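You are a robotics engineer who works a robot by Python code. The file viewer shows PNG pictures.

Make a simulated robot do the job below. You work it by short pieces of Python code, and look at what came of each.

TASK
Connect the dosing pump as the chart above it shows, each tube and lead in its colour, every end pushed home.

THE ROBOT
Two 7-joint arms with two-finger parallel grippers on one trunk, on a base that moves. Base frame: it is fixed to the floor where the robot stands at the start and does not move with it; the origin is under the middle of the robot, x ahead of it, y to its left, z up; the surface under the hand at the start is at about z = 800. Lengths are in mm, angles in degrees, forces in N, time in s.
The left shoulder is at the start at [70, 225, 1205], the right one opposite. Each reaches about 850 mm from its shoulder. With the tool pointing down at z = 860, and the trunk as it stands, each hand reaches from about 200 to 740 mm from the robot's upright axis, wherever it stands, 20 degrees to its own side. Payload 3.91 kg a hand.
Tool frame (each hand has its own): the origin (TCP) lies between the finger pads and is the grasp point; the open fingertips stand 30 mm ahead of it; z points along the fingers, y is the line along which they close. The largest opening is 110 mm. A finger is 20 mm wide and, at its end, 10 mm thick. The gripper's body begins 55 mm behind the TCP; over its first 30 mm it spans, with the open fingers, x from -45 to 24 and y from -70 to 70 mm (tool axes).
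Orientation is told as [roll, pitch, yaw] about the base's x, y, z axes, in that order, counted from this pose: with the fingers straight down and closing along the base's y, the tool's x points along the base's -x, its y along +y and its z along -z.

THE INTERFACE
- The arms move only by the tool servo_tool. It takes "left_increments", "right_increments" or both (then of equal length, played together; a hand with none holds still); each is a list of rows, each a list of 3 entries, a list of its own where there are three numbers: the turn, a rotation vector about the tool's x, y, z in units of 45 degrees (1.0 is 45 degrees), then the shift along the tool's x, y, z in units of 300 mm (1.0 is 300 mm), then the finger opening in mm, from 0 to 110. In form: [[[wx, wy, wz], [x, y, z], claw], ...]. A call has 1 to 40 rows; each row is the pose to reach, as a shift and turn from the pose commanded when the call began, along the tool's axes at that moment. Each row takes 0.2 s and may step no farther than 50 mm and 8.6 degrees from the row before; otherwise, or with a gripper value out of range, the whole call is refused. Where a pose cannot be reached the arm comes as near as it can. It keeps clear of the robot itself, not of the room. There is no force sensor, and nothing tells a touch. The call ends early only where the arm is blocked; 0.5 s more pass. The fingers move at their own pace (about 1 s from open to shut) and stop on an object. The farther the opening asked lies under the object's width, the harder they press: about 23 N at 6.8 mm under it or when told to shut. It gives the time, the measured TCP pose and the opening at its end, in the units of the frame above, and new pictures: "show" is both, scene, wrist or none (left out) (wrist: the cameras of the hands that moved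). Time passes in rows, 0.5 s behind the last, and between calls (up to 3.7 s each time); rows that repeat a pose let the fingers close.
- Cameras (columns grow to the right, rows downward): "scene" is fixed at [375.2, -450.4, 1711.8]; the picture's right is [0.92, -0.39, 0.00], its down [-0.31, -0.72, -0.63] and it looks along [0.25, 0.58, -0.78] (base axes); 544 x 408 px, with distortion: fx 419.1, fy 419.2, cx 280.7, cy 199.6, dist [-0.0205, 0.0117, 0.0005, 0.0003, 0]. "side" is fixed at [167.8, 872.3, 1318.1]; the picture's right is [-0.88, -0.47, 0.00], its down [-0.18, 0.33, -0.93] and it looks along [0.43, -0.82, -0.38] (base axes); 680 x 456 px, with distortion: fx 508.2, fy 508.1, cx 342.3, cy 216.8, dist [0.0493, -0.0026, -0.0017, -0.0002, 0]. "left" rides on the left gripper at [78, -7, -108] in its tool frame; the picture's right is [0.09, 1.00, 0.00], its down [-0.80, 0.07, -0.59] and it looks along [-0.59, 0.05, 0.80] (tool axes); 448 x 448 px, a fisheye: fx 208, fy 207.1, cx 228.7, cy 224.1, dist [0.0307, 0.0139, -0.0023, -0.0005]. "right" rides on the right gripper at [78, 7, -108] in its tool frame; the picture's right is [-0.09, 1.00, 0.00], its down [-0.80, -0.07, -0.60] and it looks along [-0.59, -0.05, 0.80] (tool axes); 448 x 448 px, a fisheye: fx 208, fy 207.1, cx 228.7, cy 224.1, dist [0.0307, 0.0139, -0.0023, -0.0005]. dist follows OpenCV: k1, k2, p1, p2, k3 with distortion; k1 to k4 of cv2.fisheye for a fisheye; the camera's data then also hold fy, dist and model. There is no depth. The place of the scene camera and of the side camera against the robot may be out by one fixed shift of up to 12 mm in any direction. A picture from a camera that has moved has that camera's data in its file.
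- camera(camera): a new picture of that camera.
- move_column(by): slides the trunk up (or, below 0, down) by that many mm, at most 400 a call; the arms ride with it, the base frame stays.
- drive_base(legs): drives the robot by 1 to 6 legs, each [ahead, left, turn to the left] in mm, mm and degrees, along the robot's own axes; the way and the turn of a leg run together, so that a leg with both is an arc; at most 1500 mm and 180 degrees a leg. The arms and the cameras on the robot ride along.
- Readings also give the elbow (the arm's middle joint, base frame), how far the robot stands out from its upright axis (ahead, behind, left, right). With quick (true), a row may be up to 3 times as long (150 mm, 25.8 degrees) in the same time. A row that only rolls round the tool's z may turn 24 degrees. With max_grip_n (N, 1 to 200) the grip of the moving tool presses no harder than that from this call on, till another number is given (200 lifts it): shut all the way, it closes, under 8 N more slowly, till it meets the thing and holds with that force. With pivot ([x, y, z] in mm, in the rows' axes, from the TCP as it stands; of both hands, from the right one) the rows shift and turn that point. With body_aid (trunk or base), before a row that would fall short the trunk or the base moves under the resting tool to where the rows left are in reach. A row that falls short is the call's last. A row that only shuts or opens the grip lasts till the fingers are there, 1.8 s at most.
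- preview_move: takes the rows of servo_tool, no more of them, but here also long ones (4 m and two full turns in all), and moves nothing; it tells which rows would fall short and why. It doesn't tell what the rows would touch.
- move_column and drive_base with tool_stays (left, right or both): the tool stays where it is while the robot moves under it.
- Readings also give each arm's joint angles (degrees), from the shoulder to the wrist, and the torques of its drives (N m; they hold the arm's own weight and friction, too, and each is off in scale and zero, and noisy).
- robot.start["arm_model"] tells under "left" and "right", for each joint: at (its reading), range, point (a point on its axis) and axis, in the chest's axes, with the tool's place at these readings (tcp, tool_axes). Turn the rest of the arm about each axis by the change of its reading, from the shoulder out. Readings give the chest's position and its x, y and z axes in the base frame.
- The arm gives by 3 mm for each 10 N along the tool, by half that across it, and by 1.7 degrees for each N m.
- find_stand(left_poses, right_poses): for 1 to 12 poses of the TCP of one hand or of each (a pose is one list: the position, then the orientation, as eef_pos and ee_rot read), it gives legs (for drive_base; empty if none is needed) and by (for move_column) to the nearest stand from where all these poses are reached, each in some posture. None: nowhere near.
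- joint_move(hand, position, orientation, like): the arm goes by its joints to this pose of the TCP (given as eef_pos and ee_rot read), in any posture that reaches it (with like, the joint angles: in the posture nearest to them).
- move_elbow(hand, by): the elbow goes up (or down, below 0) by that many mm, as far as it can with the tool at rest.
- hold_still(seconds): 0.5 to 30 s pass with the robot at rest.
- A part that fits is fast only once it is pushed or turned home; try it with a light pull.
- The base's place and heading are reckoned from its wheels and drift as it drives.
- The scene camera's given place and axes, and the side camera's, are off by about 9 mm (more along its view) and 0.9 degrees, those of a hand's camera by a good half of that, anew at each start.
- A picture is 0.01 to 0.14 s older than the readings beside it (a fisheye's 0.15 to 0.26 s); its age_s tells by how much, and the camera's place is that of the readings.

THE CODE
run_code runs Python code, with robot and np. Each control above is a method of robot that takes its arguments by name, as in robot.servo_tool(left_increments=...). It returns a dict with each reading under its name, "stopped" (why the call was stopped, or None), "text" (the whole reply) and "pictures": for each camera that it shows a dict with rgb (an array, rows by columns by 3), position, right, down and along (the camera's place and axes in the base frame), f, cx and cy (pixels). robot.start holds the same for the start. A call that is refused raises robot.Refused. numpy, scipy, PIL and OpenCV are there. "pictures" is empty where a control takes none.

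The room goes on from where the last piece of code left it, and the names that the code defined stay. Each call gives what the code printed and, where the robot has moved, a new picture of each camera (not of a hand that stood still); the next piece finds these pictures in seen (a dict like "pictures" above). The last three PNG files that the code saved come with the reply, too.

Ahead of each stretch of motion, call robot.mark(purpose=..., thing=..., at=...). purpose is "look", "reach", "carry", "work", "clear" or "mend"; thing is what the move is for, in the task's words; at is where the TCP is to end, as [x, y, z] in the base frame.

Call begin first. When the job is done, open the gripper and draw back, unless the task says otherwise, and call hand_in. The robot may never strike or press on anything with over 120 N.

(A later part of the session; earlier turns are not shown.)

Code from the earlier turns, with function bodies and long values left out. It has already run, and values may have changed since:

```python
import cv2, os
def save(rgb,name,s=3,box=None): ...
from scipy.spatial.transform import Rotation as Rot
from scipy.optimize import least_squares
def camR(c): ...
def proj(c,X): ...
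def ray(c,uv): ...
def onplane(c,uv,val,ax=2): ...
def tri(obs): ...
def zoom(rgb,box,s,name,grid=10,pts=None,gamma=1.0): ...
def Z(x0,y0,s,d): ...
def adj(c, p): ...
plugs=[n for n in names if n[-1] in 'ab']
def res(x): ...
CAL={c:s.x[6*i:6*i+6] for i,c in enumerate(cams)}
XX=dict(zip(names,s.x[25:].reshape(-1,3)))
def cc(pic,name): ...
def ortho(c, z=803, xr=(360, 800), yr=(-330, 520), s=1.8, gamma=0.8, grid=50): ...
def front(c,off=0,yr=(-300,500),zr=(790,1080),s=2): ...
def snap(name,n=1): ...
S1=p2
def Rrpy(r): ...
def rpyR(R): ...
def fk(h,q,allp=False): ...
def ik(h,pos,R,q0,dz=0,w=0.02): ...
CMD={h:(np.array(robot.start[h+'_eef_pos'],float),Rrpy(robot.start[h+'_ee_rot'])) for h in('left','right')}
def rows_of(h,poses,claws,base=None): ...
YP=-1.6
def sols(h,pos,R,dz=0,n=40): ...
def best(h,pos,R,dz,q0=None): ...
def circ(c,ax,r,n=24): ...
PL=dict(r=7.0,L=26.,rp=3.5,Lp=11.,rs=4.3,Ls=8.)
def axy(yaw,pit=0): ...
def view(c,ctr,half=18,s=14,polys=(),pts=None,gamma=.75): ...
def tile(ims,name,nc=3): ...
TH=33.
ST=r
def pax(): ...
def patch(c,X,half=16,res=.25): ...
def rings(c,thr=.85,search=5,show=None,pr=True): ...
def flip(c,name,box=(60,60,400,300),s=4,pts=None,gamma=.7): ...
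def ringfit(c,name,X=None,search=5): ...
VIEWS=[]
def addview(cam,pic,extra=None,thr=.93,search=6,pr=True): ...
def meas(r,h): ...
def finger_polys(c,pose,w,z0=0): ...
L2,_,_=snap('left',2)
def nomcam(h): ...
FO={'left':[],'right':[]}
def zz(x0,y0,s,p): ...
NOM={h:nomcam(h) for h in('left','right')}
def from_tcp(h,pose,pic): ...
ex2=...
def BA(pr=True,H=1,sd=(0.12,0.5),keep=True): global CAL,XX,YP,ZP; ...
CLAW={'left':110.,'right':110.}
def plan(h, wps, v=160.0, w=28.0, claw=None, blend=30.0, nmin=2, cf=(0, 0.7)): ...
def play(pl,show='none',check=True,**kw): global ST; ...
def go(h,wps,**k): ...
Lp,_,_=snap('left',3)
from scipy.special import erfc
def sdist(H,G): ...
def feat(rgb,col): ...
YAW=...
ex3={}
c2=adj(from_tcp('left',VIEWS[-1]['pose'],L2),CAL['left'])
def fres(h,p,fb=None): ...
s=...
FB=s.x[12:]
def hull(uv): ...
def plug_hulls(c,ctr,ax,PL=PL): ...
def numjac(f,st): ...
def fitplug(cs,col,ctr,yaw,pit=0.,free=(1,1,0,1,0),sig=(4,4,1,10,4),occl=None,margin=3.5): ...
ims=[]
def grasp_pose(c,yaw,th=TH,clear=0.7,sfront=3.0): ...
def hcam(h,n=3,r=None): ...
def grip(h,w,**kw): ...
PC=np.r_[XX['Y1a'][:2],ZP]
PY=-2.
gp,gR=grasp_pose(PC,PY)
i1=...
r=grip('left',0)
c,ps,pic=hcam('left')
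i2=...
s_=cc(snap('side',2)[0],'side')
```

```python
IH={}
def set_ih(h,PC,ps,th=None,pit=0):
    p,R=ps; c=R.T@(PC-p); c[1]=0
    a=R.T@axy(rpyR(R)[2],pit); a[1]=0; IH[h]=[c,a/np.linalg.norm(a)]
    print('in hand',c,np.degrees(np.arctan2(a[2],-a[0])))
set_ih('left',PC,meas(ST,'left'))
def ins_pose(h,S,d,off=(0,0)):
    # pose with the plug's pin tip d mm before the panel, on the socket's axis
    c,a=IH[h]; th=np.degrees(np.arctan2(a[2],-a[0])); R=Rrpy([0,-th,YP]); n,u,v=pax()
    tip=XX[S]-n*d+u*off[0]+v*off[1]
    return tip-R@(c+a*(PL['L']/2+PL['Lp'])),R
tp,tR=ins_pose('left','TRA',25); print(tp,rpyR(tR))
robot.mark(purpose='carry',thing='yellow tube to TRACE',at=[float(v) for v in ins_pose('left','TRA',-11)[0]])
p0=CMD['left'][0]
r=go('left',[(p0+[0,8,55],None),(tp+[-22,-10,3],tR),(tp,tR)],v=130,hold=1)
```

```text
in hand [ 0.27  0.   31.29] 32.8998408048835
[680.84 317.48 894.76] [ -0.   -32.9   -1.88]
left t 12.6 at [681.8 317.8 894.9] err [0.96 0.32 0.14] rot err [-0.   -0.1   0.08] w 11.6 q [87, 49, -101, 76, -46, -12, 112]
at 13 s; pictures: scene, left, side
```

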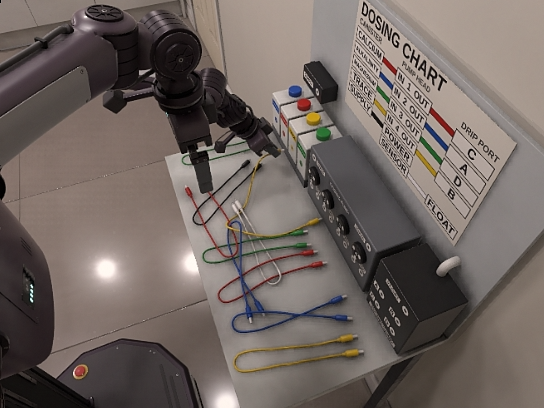

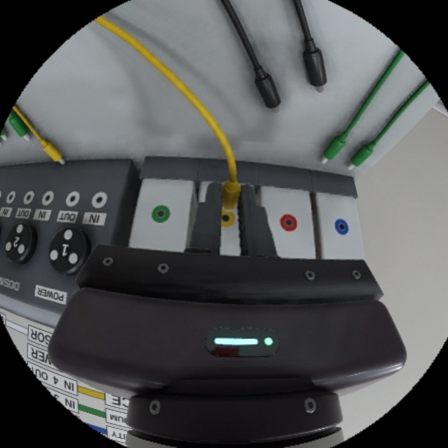

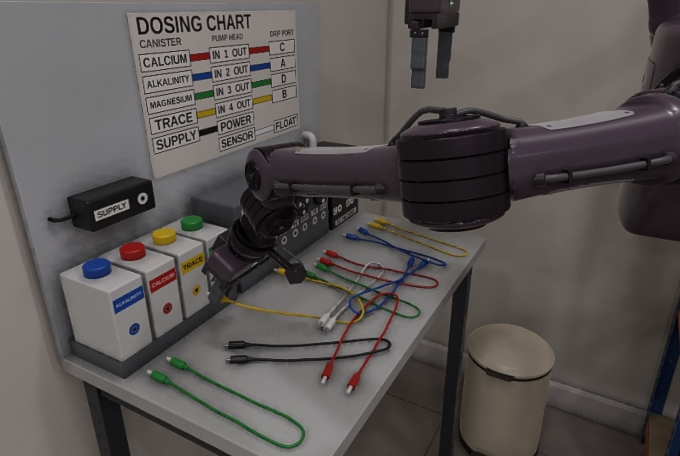

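```python
def pnp(c,thr=.9,search=6,pr=True):
    for it in range(2):
        o=rings(c,thr=thr,search=search,pr=False); ns=list(o); X=np.array([XX[n] for n in ns]); uv=np.array([o[n][0] for n in ns])
        f=lambda p:np.r_[((proj(adj(c,p),X)-uv)/.12).ravel(),p[:3]/.2,p[3:]/1.5]
        s=least_squares(f,np.zeros(6),loss='soft_l1'); c=adj(c,s.x)
    if pr: print('pnp',ns,'res px',np.round(s.fun[:-6]*.12,2).tolist())
    return c
def tcp_of(h,c):
    ct=adj(NOM[h],CAL[h]); R=camR(c).T@camR(ct); return c['position']-R@ct['position'],R
def fingers_occl(c,ps,w):
    H=[]
    for sg in(-1,1):
        q=np.array([[x,sg*y,z] for x in(-10,10) for y in(w/2+.6,w/2+11) for z in(-40,30)]); H.append(hull(proj(c,ps[0]+q@ps[1].T)))
    return H
def table(name='t.png',both=False,**k):
    a=ortho(cc(snap('scene',2)[0],'scene'),z=ZP-3,**k)
    if both: tile([a,ortho(cc(snap('side',2)[0],'side'),z=ZP-3,**k)],name,1)
    else: a.save(name)
c,ps,pic=hcam('left'); addview('left',pic,pr=False); VIEWS[-1]['pose']=ps
VIEWS[-1]['obs']={n:(v[0],.15) for n,v in rings(c,thr=.93,search=6).items()}
BA(H=2,sd=(.15,.8)); c,ps,pic=hcam('left')
c=pnp(c); pv=tcp_of('left',c); print('vision tcp - reading',pv[0]-ps[0],np.degrees(Rot.from_matrix(pv[1]@ps[1].T).as_rotvec()))
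ctr=pv[0]+pv[1]@IH['left'][0]; a=pv[1]@IH['left'][1]; yw=np.degrees(np.arctan2(a[1],a[0])); pt=np.degrees(np.arcsin(a[2]))
s_=cc(snap('side',2)[0],'side'); s2=cc(snap('scene',2)[0],'scene')
print(ctr,yw,pt,XX['TRA'])
tile([view(c,ctr,half=32,s=11,polys=plug_hulls(c,ctr,a),pts=proj(c,XX['TRA']),gamma=.6),view(s_,ctr,half=25,s=14,polys=plug_hulls(s_,ctr,a))],'a.png',2)
table('b.png')
```

```text
ALK 0.97 [0.14 1.34] | CAL 0.97 [0.29 1.2 ] | MAG 0.97 [0.34 1.35] | IN1 0.97 [0.36 1.32] | OUT1 0.97 [0.48 1.41] | IN2 0.96 [0.42 1.37] | OUT2 0.96 [0.07 1.2 ] | IN3 0.96 [0.12 1.43] | 
H 2 cost 72.86445569580908 plug z 805.3368027775883 plane [735.24   0.03] IN1 [741.1  176.88 856.62]
   scene [-0.62  0.04 -0.25  6.74  2.52  1.02]
   side [-0.48  0.36  0.49 -2.8  -3.28  1.05]
   right [ 0.05  0.39  0.44 -6.95  6.35  0.41]
   left [-0.55  0.33  0.21 -1.4   1.63  0.5 ]
[[-0.03  0.01 -0.07 -0.17 -0.02  0.25]
 [-0.1   0.01 -0.03  0.37  0.18 -0.05]
 [-0.05 -0.   -0.03  0.18  0.7  -0.13]
 [-0.03 -0.03  0.03 -0.1  -0.1  -0.37]
 [ 0.07  0.02  0.01 -0.22 -0.61  0.18]]
pnp ['ALK', 'CAL', 'MAG', 'IN1', 'OUT1', 'IN2', 'OUT2', 'IN3'] res px [0.0, -0.04, -0.01, 0.05, 0.01, -0.01, 0.0, 0.01, -0.02, -0.03, -0.01, -0.01, 0.01, 0.06, 0.01, -0.03]
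vision tcp - reading [-0.13 -0.23 -0.8 ] [0.02 0.04 0.02]
[698.45 317.06 867.69] -1.7803823906580705 0.05552134900258469 [745.59 315.45 868.74]
at 16 s; pictures: a.png, b.png
```

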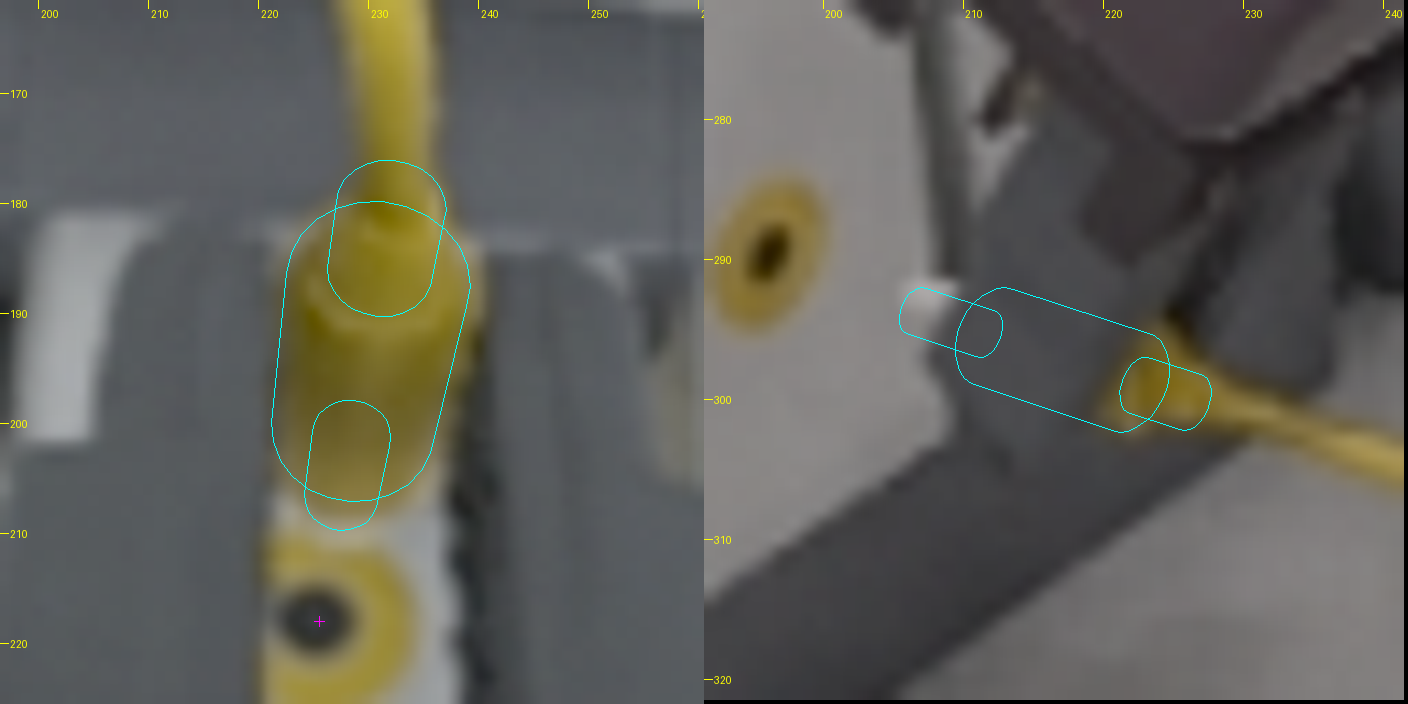

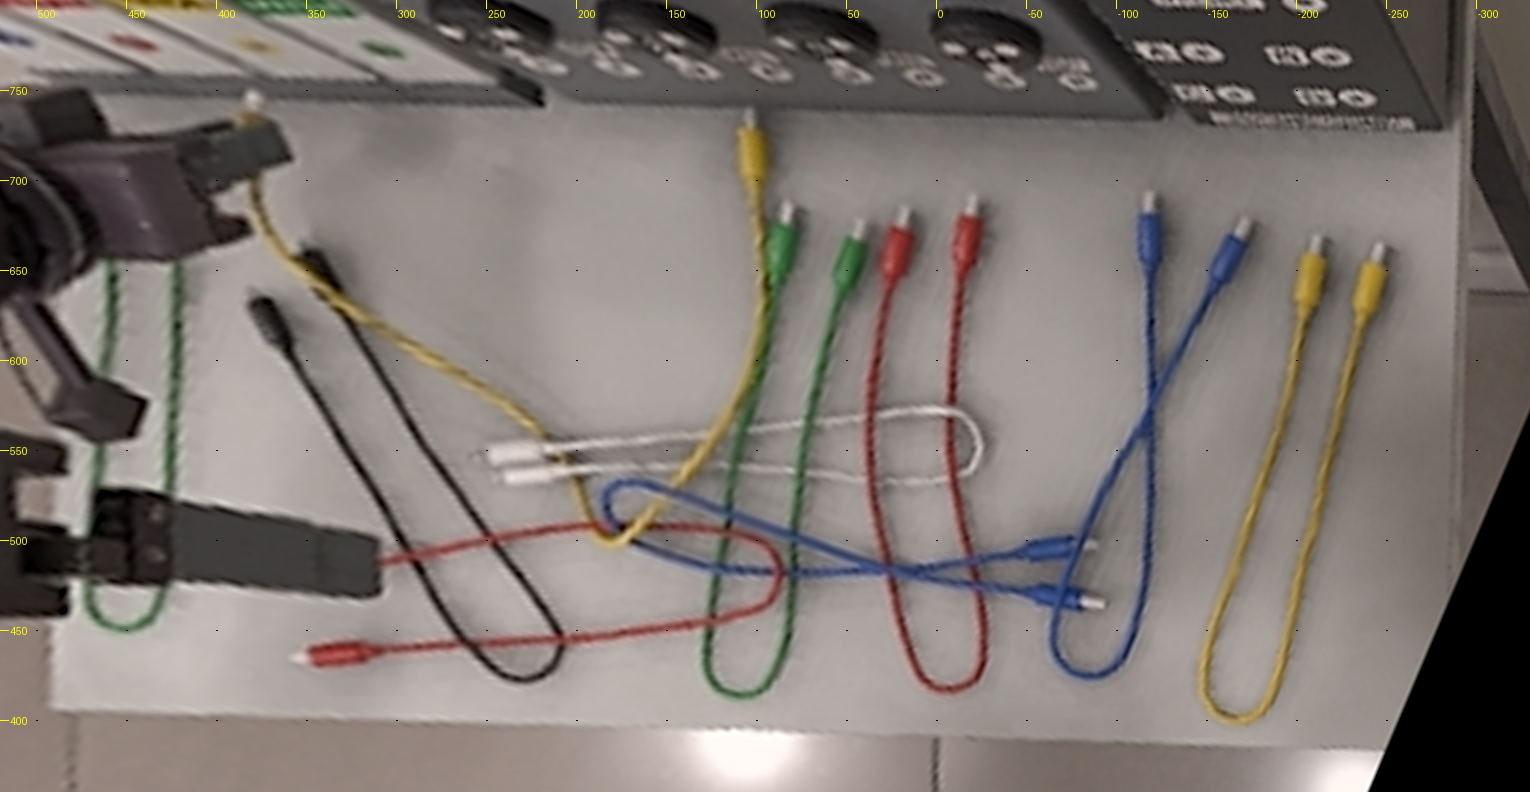

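```python
IH['left'][0]=IH['left'][0]+pv[1].T@np.array([0,0,.85])
def align(h,S,show=None,pr=True):
    c,ps,pic=hcam(h); c=pnp(c,pr=False); pv=tcp_of(h,c)
    ctr=pv[0]+pv[1]@IH[h][0]; a=pv[1]@IH[h][1]; n,u,v=pax(); tip=ctr+a*(PL['L']/2+PL['Lp']); e=tip-XX[S]
    if pr: print('tip: before panel %.2f left %.2f up %.2f | yaw err %.2f pitch %.2f'%(-e@n,e@u,e@v,np.degrees(np.arctan2(a[1],a[0]))-YP,np.degrees(np.arcsin(a[2]))),'| vis-read',pv[0]-ps[0],'| vis-cmd',pv[0]-CMD[h][0])
    if show:
        s_=cc(snap('side',2)[0],'side'); s2=cc(snap('scene',2)[0],'scene')
        tile([view(c,ctr,half=28,s=9,polys=plug_hulls(c,ctr,a),pts=proj(c,XX[S]),gamma=.6),view(s_,ctr,half=21,s=12,polys=plug_hulls(s_,ctr,a)),view(s2,ctr,half=18,s=14,polys=plug_hulls(s2,ctr,a))],show,3)
    return np.array([-e@n,e@u,e@v])
def nudge(h,dn,du=0,dv=0,v=30,**k):
    n,u,vv=pax(); return go(h,[(CMD[h][0]+n*dn+u*du+vv*dv,None)],v=v,**k)
e=align('left','TRA')
r=nudge('left',e[0]-3,-e[1],-e[2],v=45,hold=1)
e=align('left','TRA','a.png'); print(r['left_joint torques'])
```

```text
tip: before panel 24.16 left 0.10 up -0.17 | yaw err 0.10 pitch 0.06 | vis-read [-0.12 -0.23 -0.81] | vis-cmd [ 0.84  0.09 -0.66]
left t 17.5 at [701.1 316.5 894. ] err [-0.88 -0.19 -0.93] rot err [ 0.17 -0.01  0.29] w 11.6 q [86, 45, -101, 68, -46, -10, 110]
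tip: before panel 3.27 left -0.29 up -0.75 | yaw err 0.15 pitch 0.02 | vis-read [ 1.46 -0.03 -0.46] | vis-cmd [ 0.57 -0.22 -1.39]
[18.86, 1.04, 8.55, -0.3, 1.29, -0.39, -0.05]
at 18 s; pictures: scene, left, side, a.png
```

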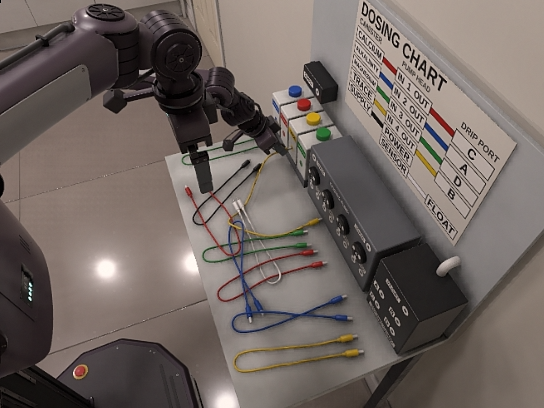

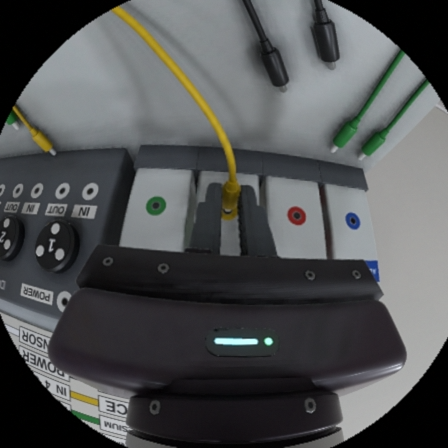

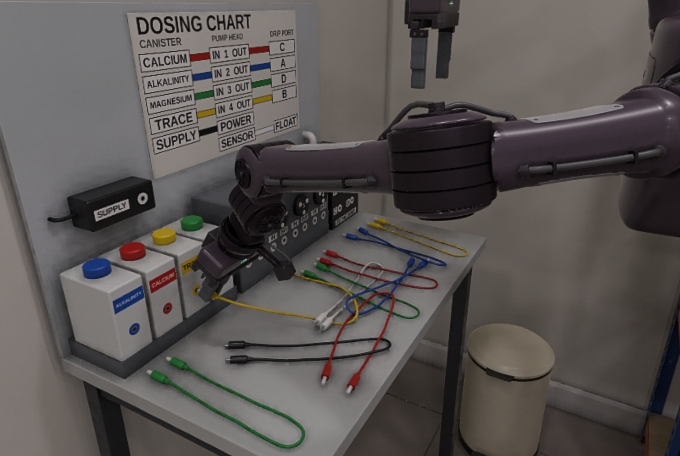

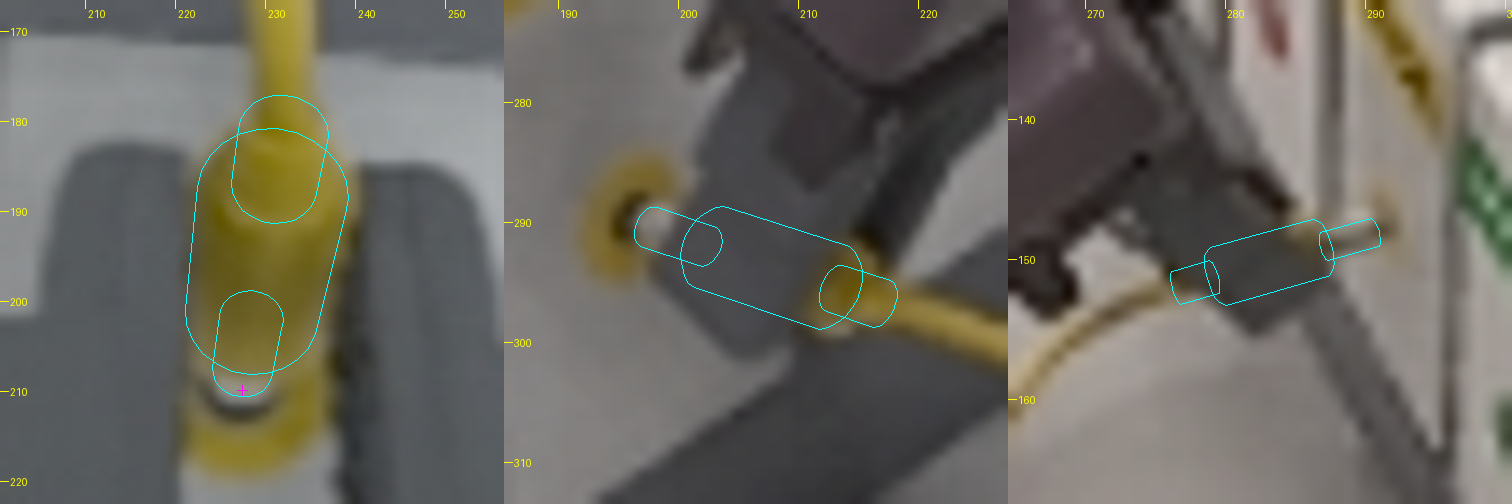

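```python
def push(h,e,over=2.0,v=18):
    n,u,vv=pax(); p0=CMD[h][0]; side=-u*e[1]-vv*e[2]
    return go(h,[(p0+side+n*max(e[0]-1.8,.3),None),(p0+side+n*(e[0]+PL['Lp']+over),None)],v=v,blend=1.5,hold=1)
robot.mark(purpose='work',thing='push yellow tube home in TRACE',at=[float(v) for v in ins_pose('left','TRA',-11)[0]])
r=push('left',e); print(r['left_joint torques'])
e=align('left','TRA','a.png')
```

```text
left t 19.3 at [711.8 316.4 895.4] err [-6.46 -0.05 -0.28] rot err [0.11 0.8  0.13] w 11.6 q [86, 42, -100, 63, -46, -8, 109]
[22.65, 0.17, 9.97, -2.56, 3.53, -1.08, -0.04]
tip: before panel -7.58 left -0.37 up -0.62 | yaw err 0.09 pitch -0.89 | vis-read [ 2.01 -0.37 -1.1 ] | vis-cmd [-4.44 -0.42 -1.38]
at 19 s; pictures: scene, left, side, a.png
```

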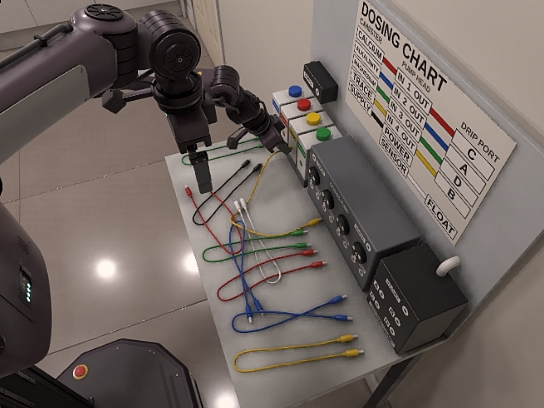

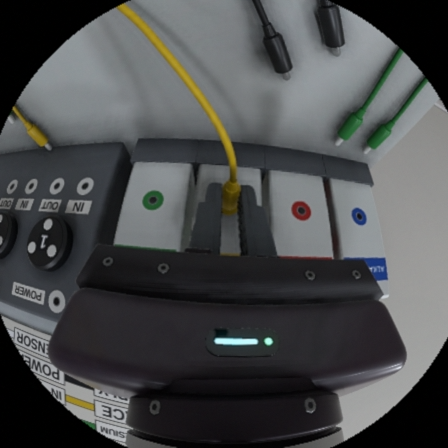

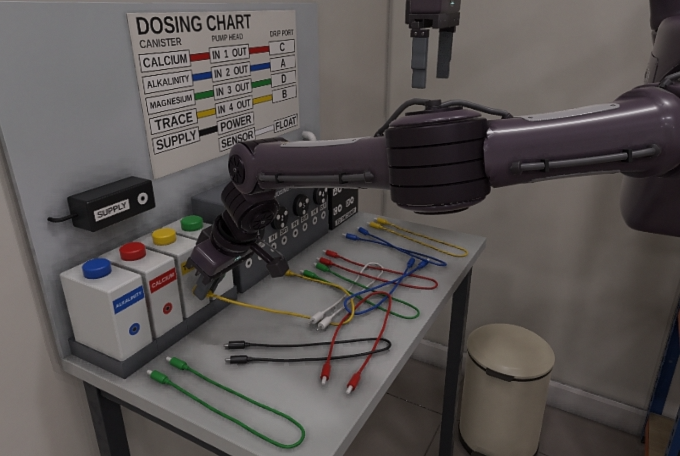

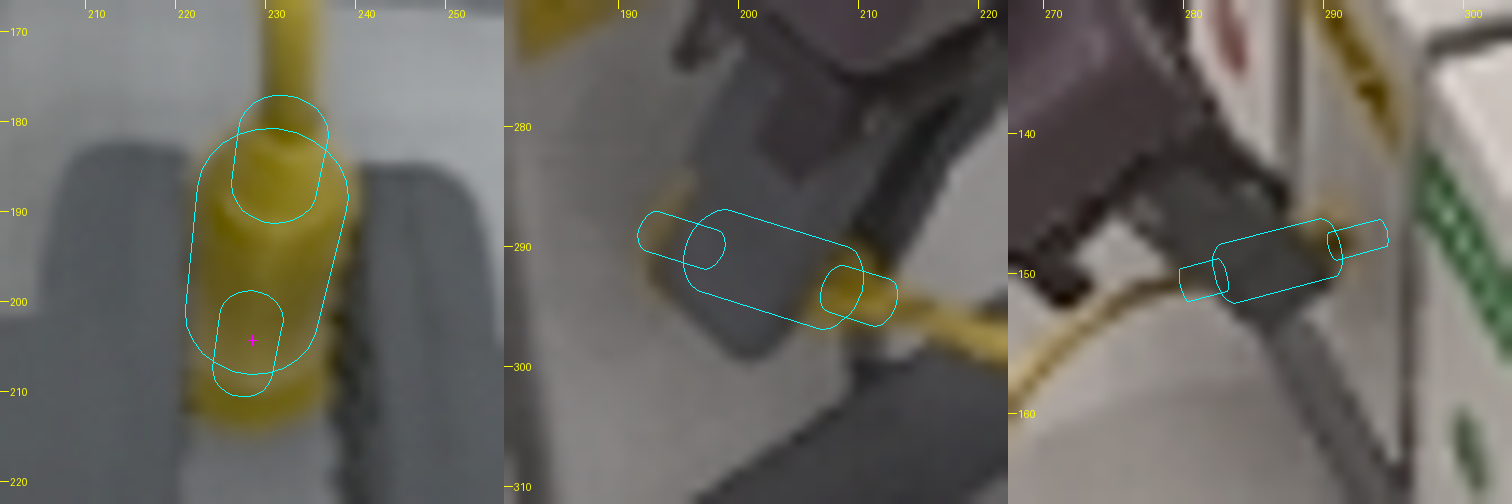

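```python
def force(h,r,r0):
    q=np.array(r[h+'_joint angles'],float); p,R=fk(h,q); pt=p+R@[0,0,31]; J=[]
    for i in range(7):
        q2=q.copy(); q2[i]+=.01; p2,R2=fk(h,q2); J.append((p2+R2@[0,0,31]-pt)/np.radians(.01)/1000)
    dt=np.array(r[h+'_joint torques'])-np.array(r0[h+'_joint torques']); W=np.array([1/.8,1/.6,1/.4,1/.5,1/.15,1/.08,1/.05])
    return np.linalg.lstsq(np.array(J)*W[:,None],dt*W,rcond=None)[0]
R_free={'left_joint torques':[18.86, 1.04, 8.55, -0.3, 1.29, -0.39, -0.05]}
print(force('left',ST,R_free))
r=nudge('left',3,0,0.3,v=10,hold=1); print(force('left',r,R_free))
e=align('left','TRA','a.png')
```

```text
[10.52  0.39 -1.1 ]
left t 20.2 at [716.2 315.6 894.3] err [-5.05 -0.75 -1.68] rot err [0.19 0.79 0.19] w 11.6 q [86, 41, -100, 61, -46, -8, 108]
[10.29 -0.59 -1.15]
tip: before panel -12.18 left -0.34 up -0.80 | yaw err 0.16 pitch -0.85 | vis-read [ 2.19  0.24 -0.21] | vis-cmd [-2.86 -0.52 -1.89]
at 20 s; pictures: scene, left, side, a.png
```

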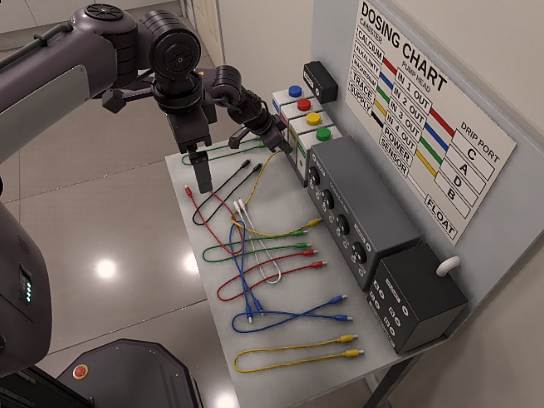

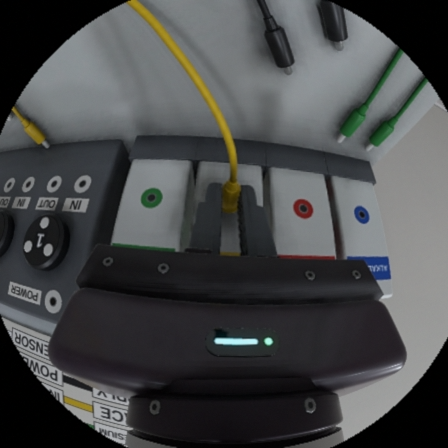

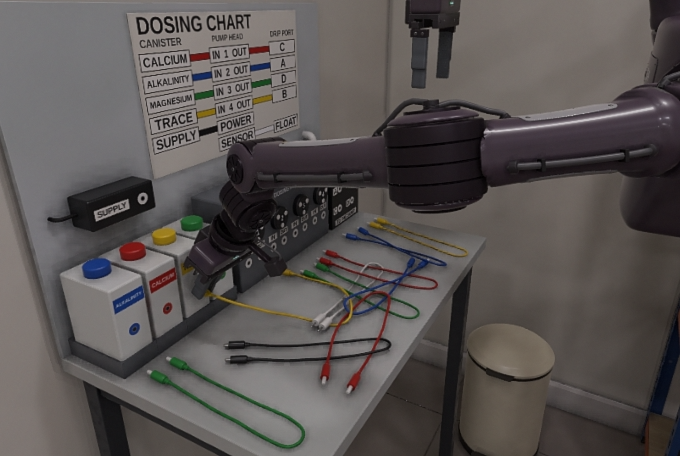

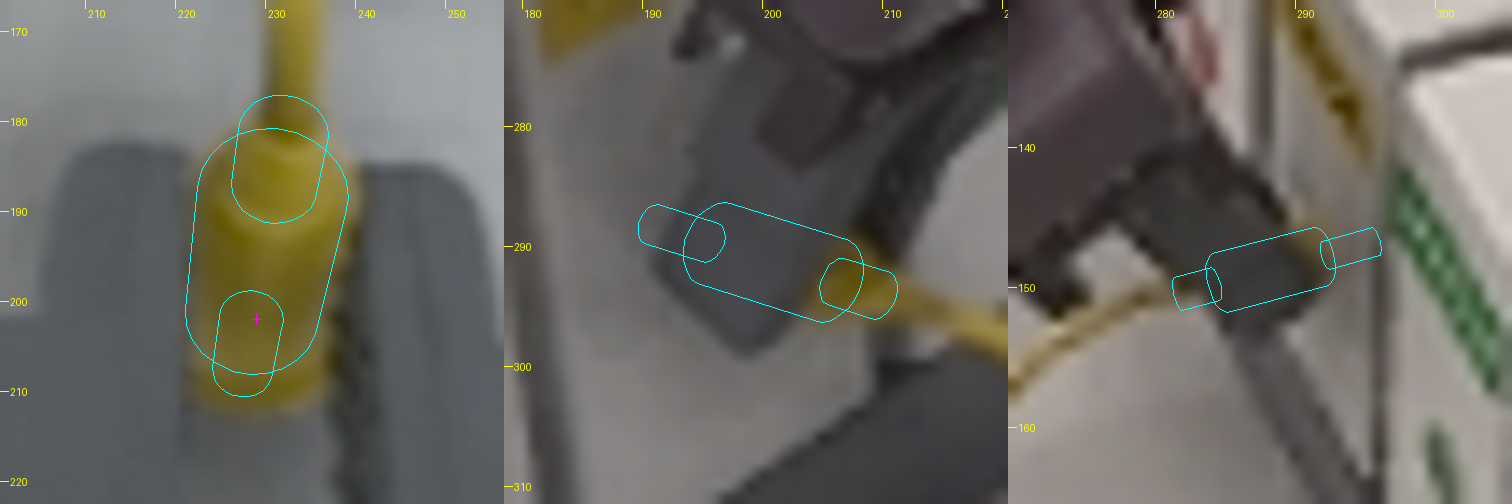

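```python
r=nudge('left',2,0,0,v=10); print(force('left',r,R_free)); e=align('left','TRA')
s_=snap('side',3)[0]
tile([zoom(S1['rgb'],(140,215,230,300),7,None),zoom(s_['rgb'],(140,215,230,300),7,None)],'b.png',2)
robot.mark(purpose='work',thing='light pull on yellow tube in TRACE',at=[float(v) for v in ins_pose('left','TRA',-11)[0]])
r=nudge('left',-7.0,0,0,v=20); print(force('left',r,R_free)); e=align('left','TRA','a.png')
```

```text
left t 20.9 at [716.3 315.7 894.4] err [-6.95 -0.59 -1.58] rot err [0.29 0.99 0.14] w 11.6 q [86, 40, -100, 61, -47, -7, 108]
[15.   -0.45 -0.72]
tip: before panel -12.20 left -0.34 up -0.82 | yaw err 0.15 pitch -0.99 | vis-read [ 2.17  0.12 -0.23] | vis-cmd [-4.78 -0.46 -1.81]
left t 21.9 at [716.  315.6 893.9] err [-0.26 -0.92 -2.08] rot err [0.17 0.09 0.29] w 11.6 q [86, 42, -100, 63, -46, -9, 109]
[ 0.16 -1.1   1.26]
tip: before panel -12.23 left -0.31 up -0.79 | yaw err 0.18 pitch -0.41 | vis-read [ 2.24  0.27 -0.1 ] | vis-cmd [ 1.98 -0.65 -2.18]
at 22 s; pictures: scene, side, b.png, a.png
```

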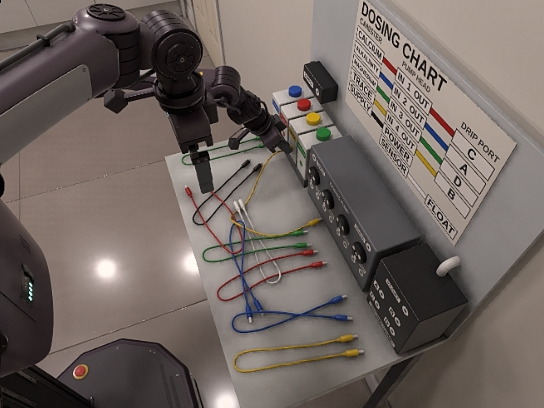

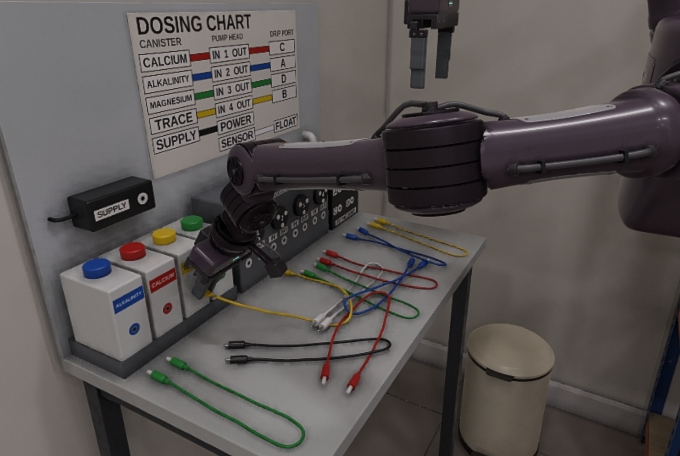

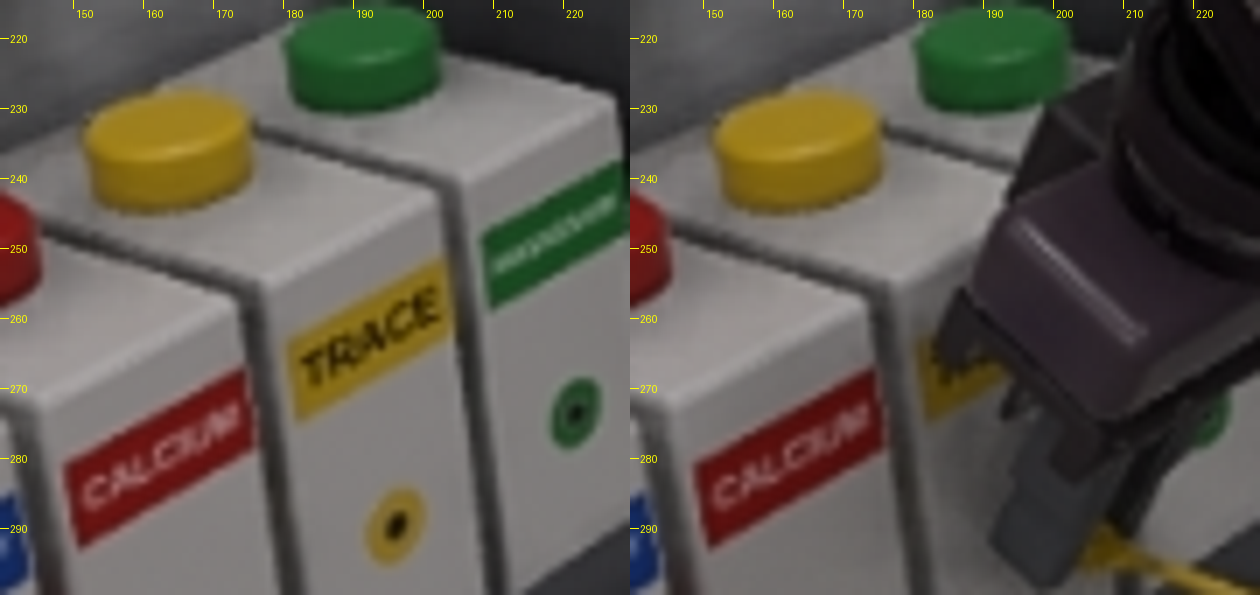

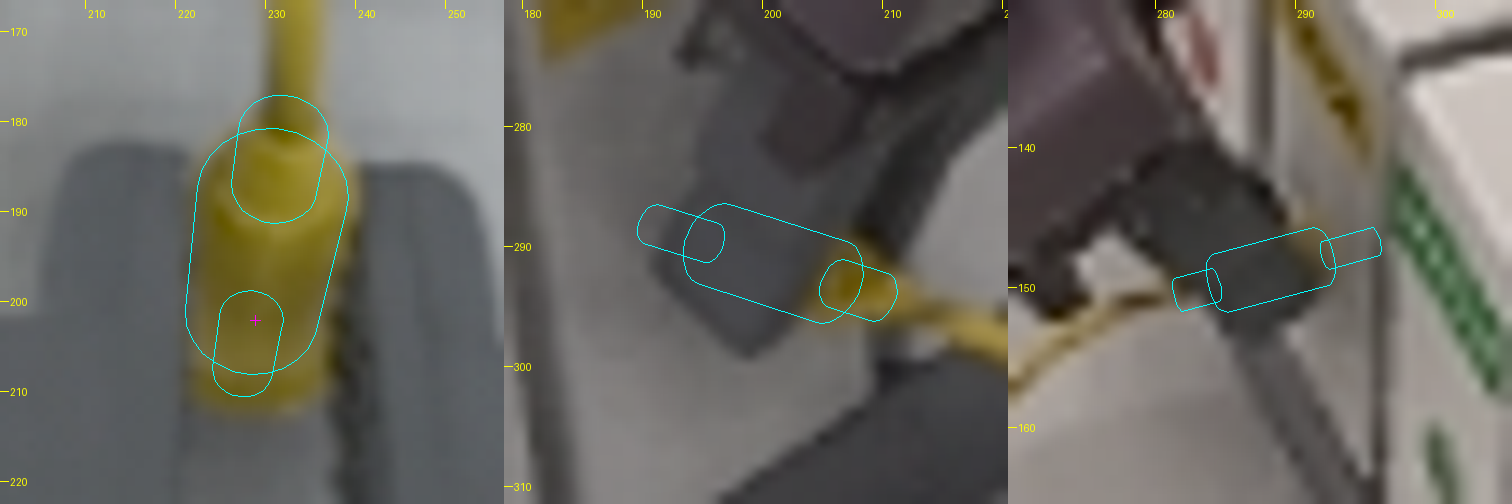

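```python
r=nudge('left',-2.0,0,0,v=20); print(force('left',r,R_free)); e=align('left','TRA')
def locate(col,ctr,yaw,cams_=('scene','side'),extra=(),show='a.png',free=(1,1,0,1,0),pit=0,z=None):
    cs=[cc(snap(n,2)[0],n) for n in cams_]+list(extra)
    X,yw,pt,e=fitplug(cs,col,np.r_[ctr[:2],ZP if z is None else z],yaw,pit,free=free,sig=(6,6,4,15,12)); print('plug',X,'yaw %.1f pitch %.1f err %.2f'%(yw,pt,e))
    if show: tile([view(c,X,half=18 if c['model']!='fisheye' else 28,s=14 if c['model']!='fisheye' else 9,polys=plug_hulls(c,X,axy(yw,pt))) for c in cs],show,3)
    return X,yw,pt
table('b.png')
c=pnp(hcam('left')[0],pr=False)
X,yw,pt=locate('Y',(715,103),3,('scene',),[c])
```

```text
left t 22.5 at [717.3 315.  893.6] err [ 3.04 -1.58 -2.38] rot err [ 0.16 -0.21  0.29] w 11.6 q [86, 42, -100, 64, -46, -9, 109]
[-5.54 -1.77  2.19]
tip: before panel -12.22 left -0.30 up -0.75 | yaw err 0.17 pitch -0.15 | vis-read [0.81 0.91 0.06] | vis-cmd [ 3.86 -0.67 -2.31]
plug [713.47  98.92 805.34] yaw 2.5 pitch 0.0 err 0.39
at 22 s; pictures: scene, side, b.png, a.png
```

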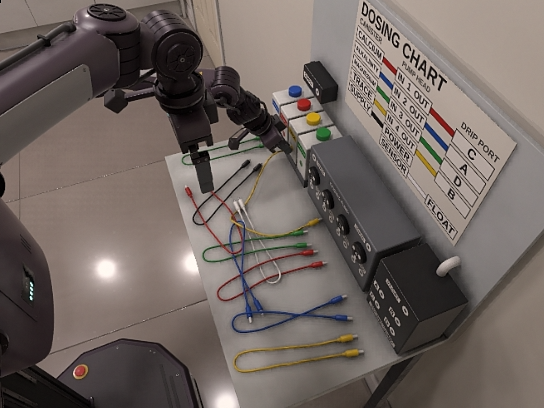

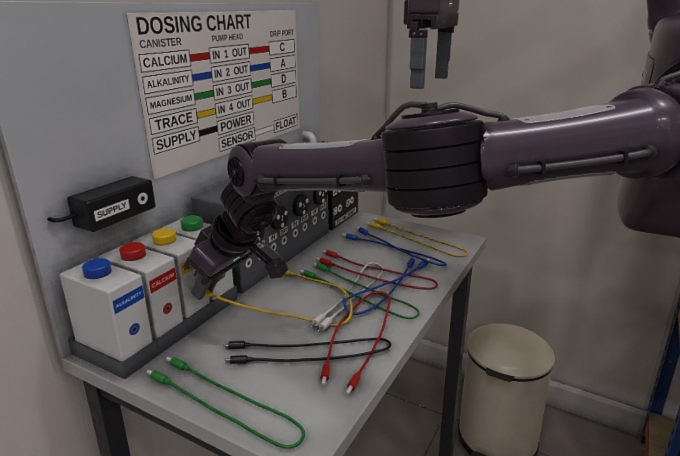

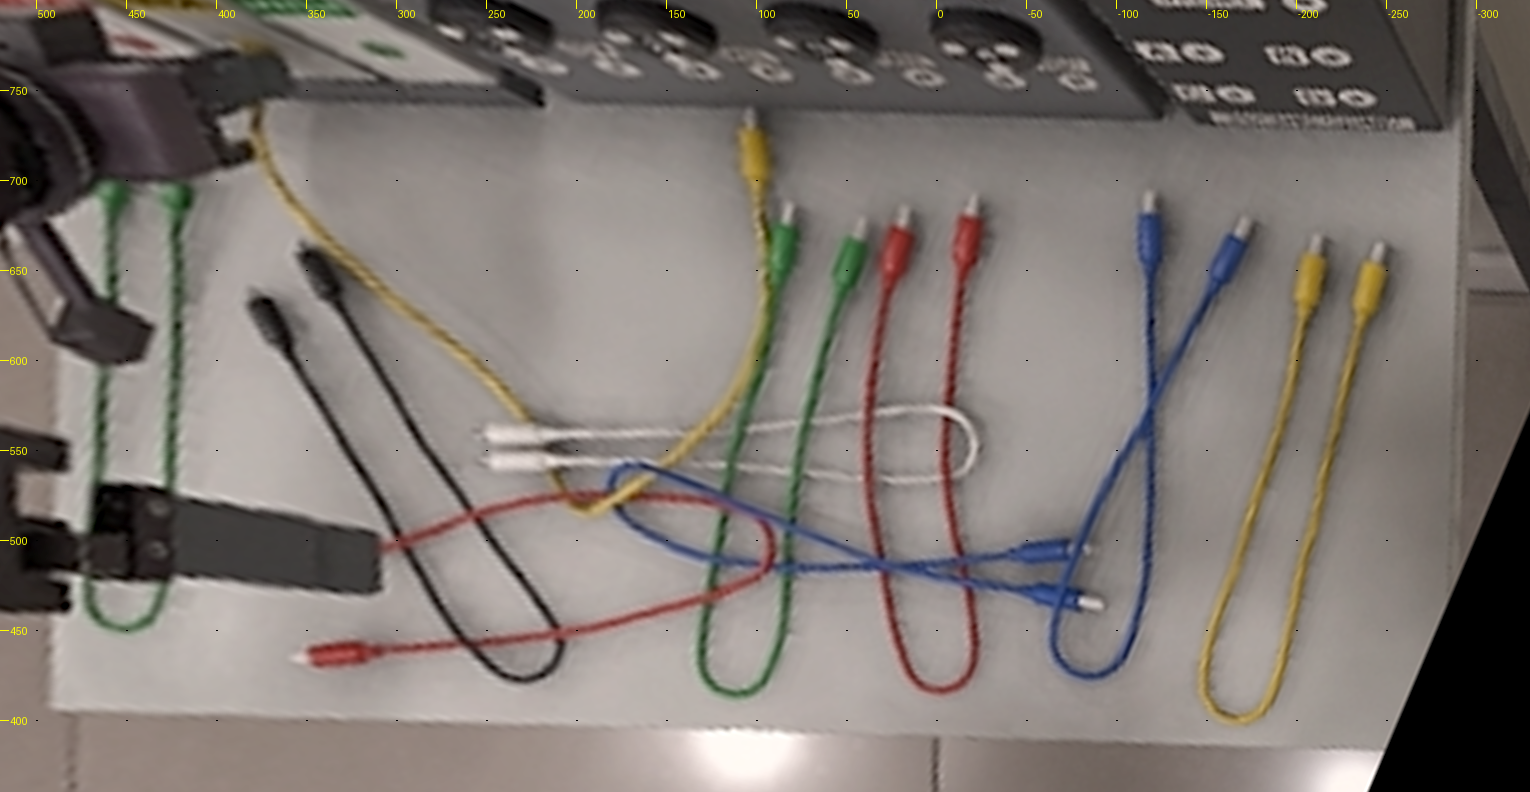

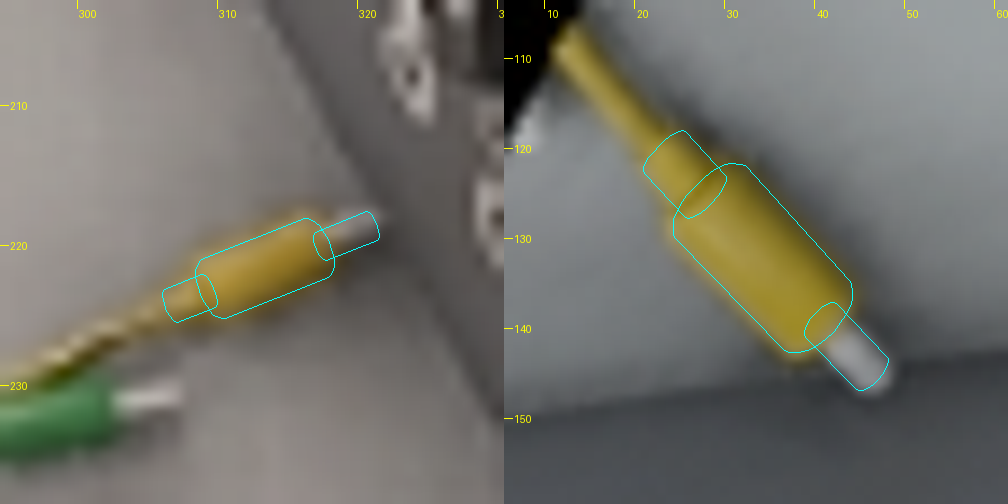

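```python
PL['Lp']=12.
OFF={'left':np.array([0.3,0.,-0.5]),'right':np.zeros(3)}   # true - commanded, typical
def release(h,thing,w=24,back=28,up=30):
    n,u,v=pax(); p=CMD[h][0]-n*back+v*up
    robot.mark(purpose='clear',thing=thing,at=[float(a) for a in p]); grip(h,w); return p
def reach(h,thing,X,yaw,via=(),th=TH,w=24,v=150,above=(-10,30),clear=.8,**k):
    gp,gR=grasp_pose(X,yaw,th,clear); gp=gp-OFF[h]
    robot.mark(purpose='reach',thing=thing,at=[float(a) for a in gp])
    wp=list(via)+[(gp+axy(yaw)*above[0]+[0,0,above[1]],gR),(gp,gR)]
    return go(h,wp,v=v,claw=w,blend=22,hold=1,**k)
def gview(h,X,yaw,pit=0,name='a.png',col=None,fit=True,side=True):
    c,ps,pic=hcam(h)
    try: c=pnp(c,pr=False)
    except Exception as ex: print('no rings',ex)
    pv=tcp_of(h,c); X2,y2=X,yaw
    if fit: X2,y2,_,e=fitplug([c],col,X,yaw,pit,free=(1,1,0,1,0),sig=(1.5,4,1,8,4),occl=[fingers_occl(c,pv,ST[h+'_width'])])
    low=pv[0]+pv[1]@[10,0,30]; a=axy(rpyR(pv[1])[2]); d=X2-low
    print('vis-cmd',pv[0]-CMD[h][0],'| tip over table %.2f | plug centre ahead of tip %.1f, left %.1f, yaw diff %.1f'%(low[2]-(ZP-6),d@a,d@[-a[1],a[0],0],y2-rpyR(pv[1])[2]),'| moved',X2-X)
    ims=[view(c,X2,half=32,s=11,polys=finger_polys(c,pv,ST[h+'_width']+2)+plug_hulls(c,X2,axy(y2,pit)),gamma=.6),flip(c,None,(130,110,330,290),4)]
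    tile(ims,name,2); return X2,y2,pv
p=release('left','yellow tube in TRACE')
PC,PY=X,yw
r=reach('left','yellow tube, end for IN 4',PC,PY,via=[(p,None)])
X2,y2,pv=gview('left',PC,PY,col='Y')
```

```text
left t 23.6 at [714.6 317.5 895.7] err [ 0.34  0.92 -0.28] rot err [-0.   -0.1  -0.12] w 23.8 q [86, 43, -100, 64, -46, -9, 108]
left t 26.7 at [697.5  98.1 832.2] err [ 0.04 -0.13  0.96] rot err [-0.26  0.19  0.25] w 23.8 q [79, 16, -100, 59, -48, -25, 130]
vis-cmd [-0.94  0.62  0.99] | tip over table 2.27 | plug centre ahead of tip 8.5, left -0.2, yaw diff 0.3 | moved [-0.59  0.38  0.  ]
at 27 s; pictures: scene, left, side, a.png
```

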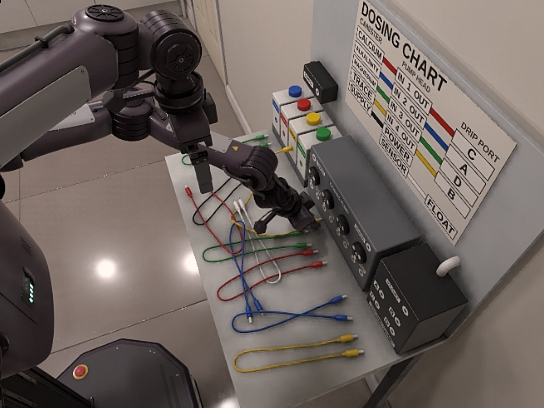

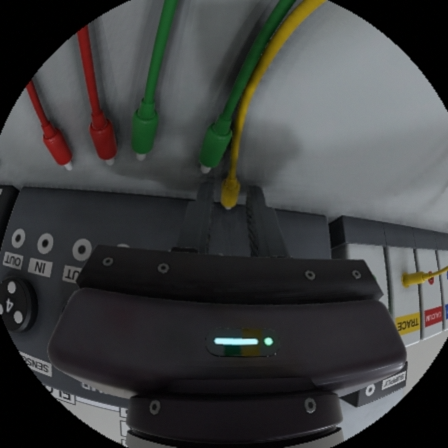

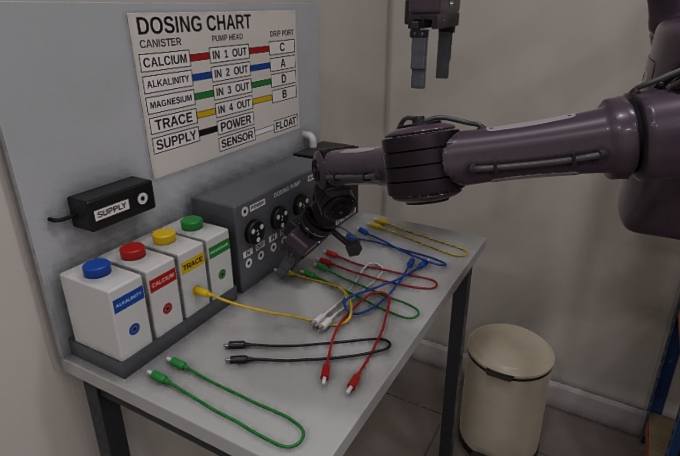

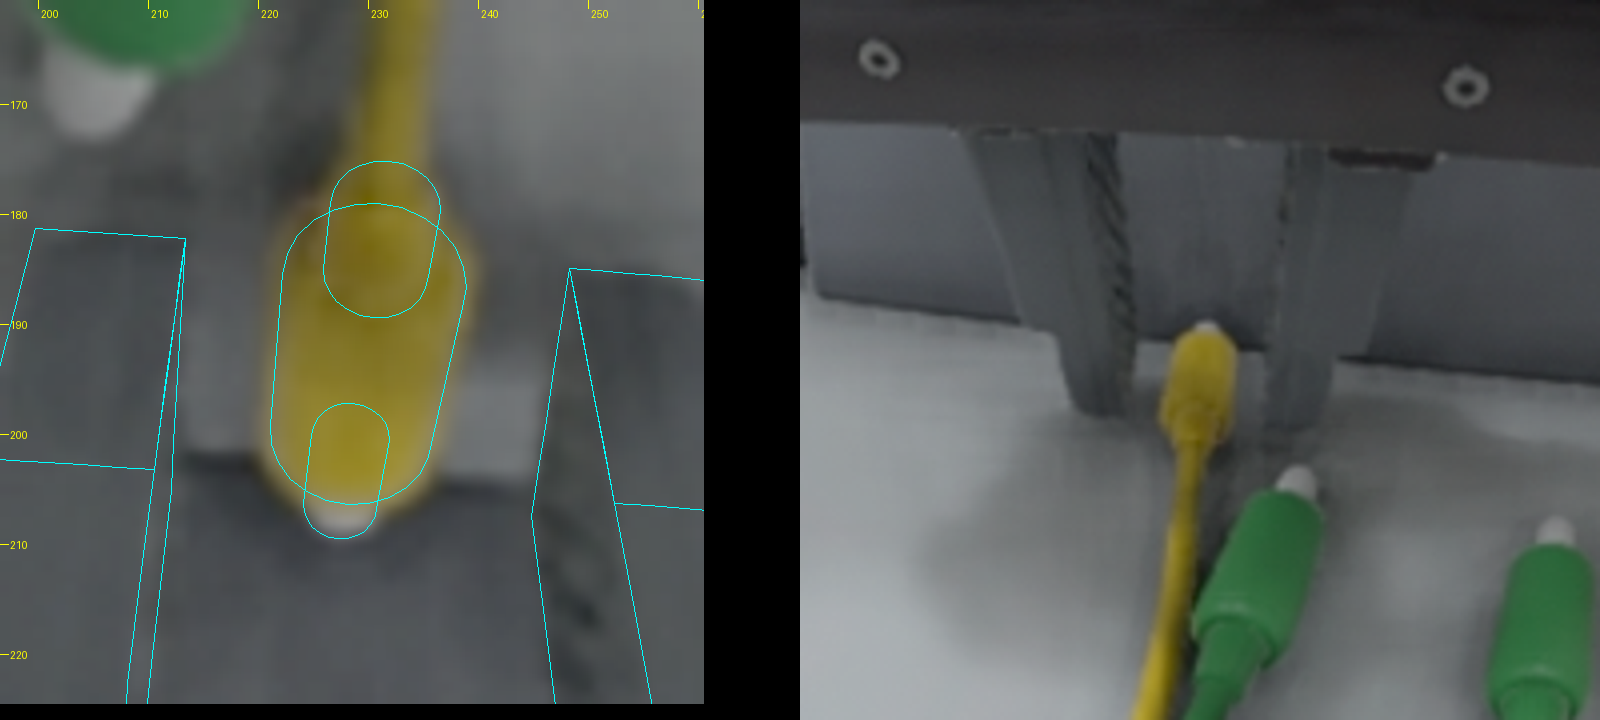

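```python
def close(h,d=(0,0,0)):
    p,R=CMD[h]; d=np.array(d,float)
    if np.linalg.norm(d)>.3: return play({h:([(p+d,R)]*2,[CLAW[h]-3.5,0])},check=False)
    return grip(h,0)
def inhand(h,X,col,name='a.png',pit=0,fitpit=False):
    c,ps,pic=hcam(h)
    try: c=pnp(c,pr=False)
    except Exception as ex: print('no rings',ex)
    pv=tcp_of(h,c); yw=rpyR(pv[1])[2]; t=pv[1].T@(X-pv[0]); t[1]=0; X1=pv[0]+pv[1]@t
    X2,y2,p2,e=fitplug([c],col,X1,yw,pit,free=(0,0,1,0,int(fitpit)),sig=(1,1,2,1,6),occl=[fingers_occl(c,pv,ST[h+'_width'])])
    print('fit dz %.2f pitch %.1f err %.2f'%(X2[2]-X1[2],p2,e),'vis-cmd',pv[0]-CMD[h][0]); set_ih(h,X2,pv,pit=p2)
    if name: view(c,X2,half=28,s=12,polys=plug_hulls(c,X2,axy(yw,p2)),gamma=.6).save(name)
def carry(h,S,thing,via,d=7,v=130,**k):
    tp,tR=ins_pose(h,S,d); tp=tp-OFF[h]; n,u,vv=pax()
    robot.mark(purpose='carry',thing=thing,at=[float(a) for a in ins_pose(h,S,-12)[0]])
    return go(h,list(via)+[(tp-n*30,tR),(tp,tR)],v=v,blend=25,hold=1,**k)
r=close('left',(0,0,-1.5))
r=grip('left',0) if r['left_width']>12.5 else r
inhand('left',X2,'Y')
```

```text
left t 27.5 at [696.5  99.  831.1] err [-0.96  0.77  1.36] rot err [0.08 0.   0.17] w 11.7 q [79, 16, -100, 59, -48, -25, 130]
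fit dz 0.01 pitch 0.0 err 0.48 vis-cmd [-0.76  0.54  0.36]
in hand [-0.11  0.   29.58] 32.97470622785143
at 28 s; pictures: scene, left, side, a.png
```

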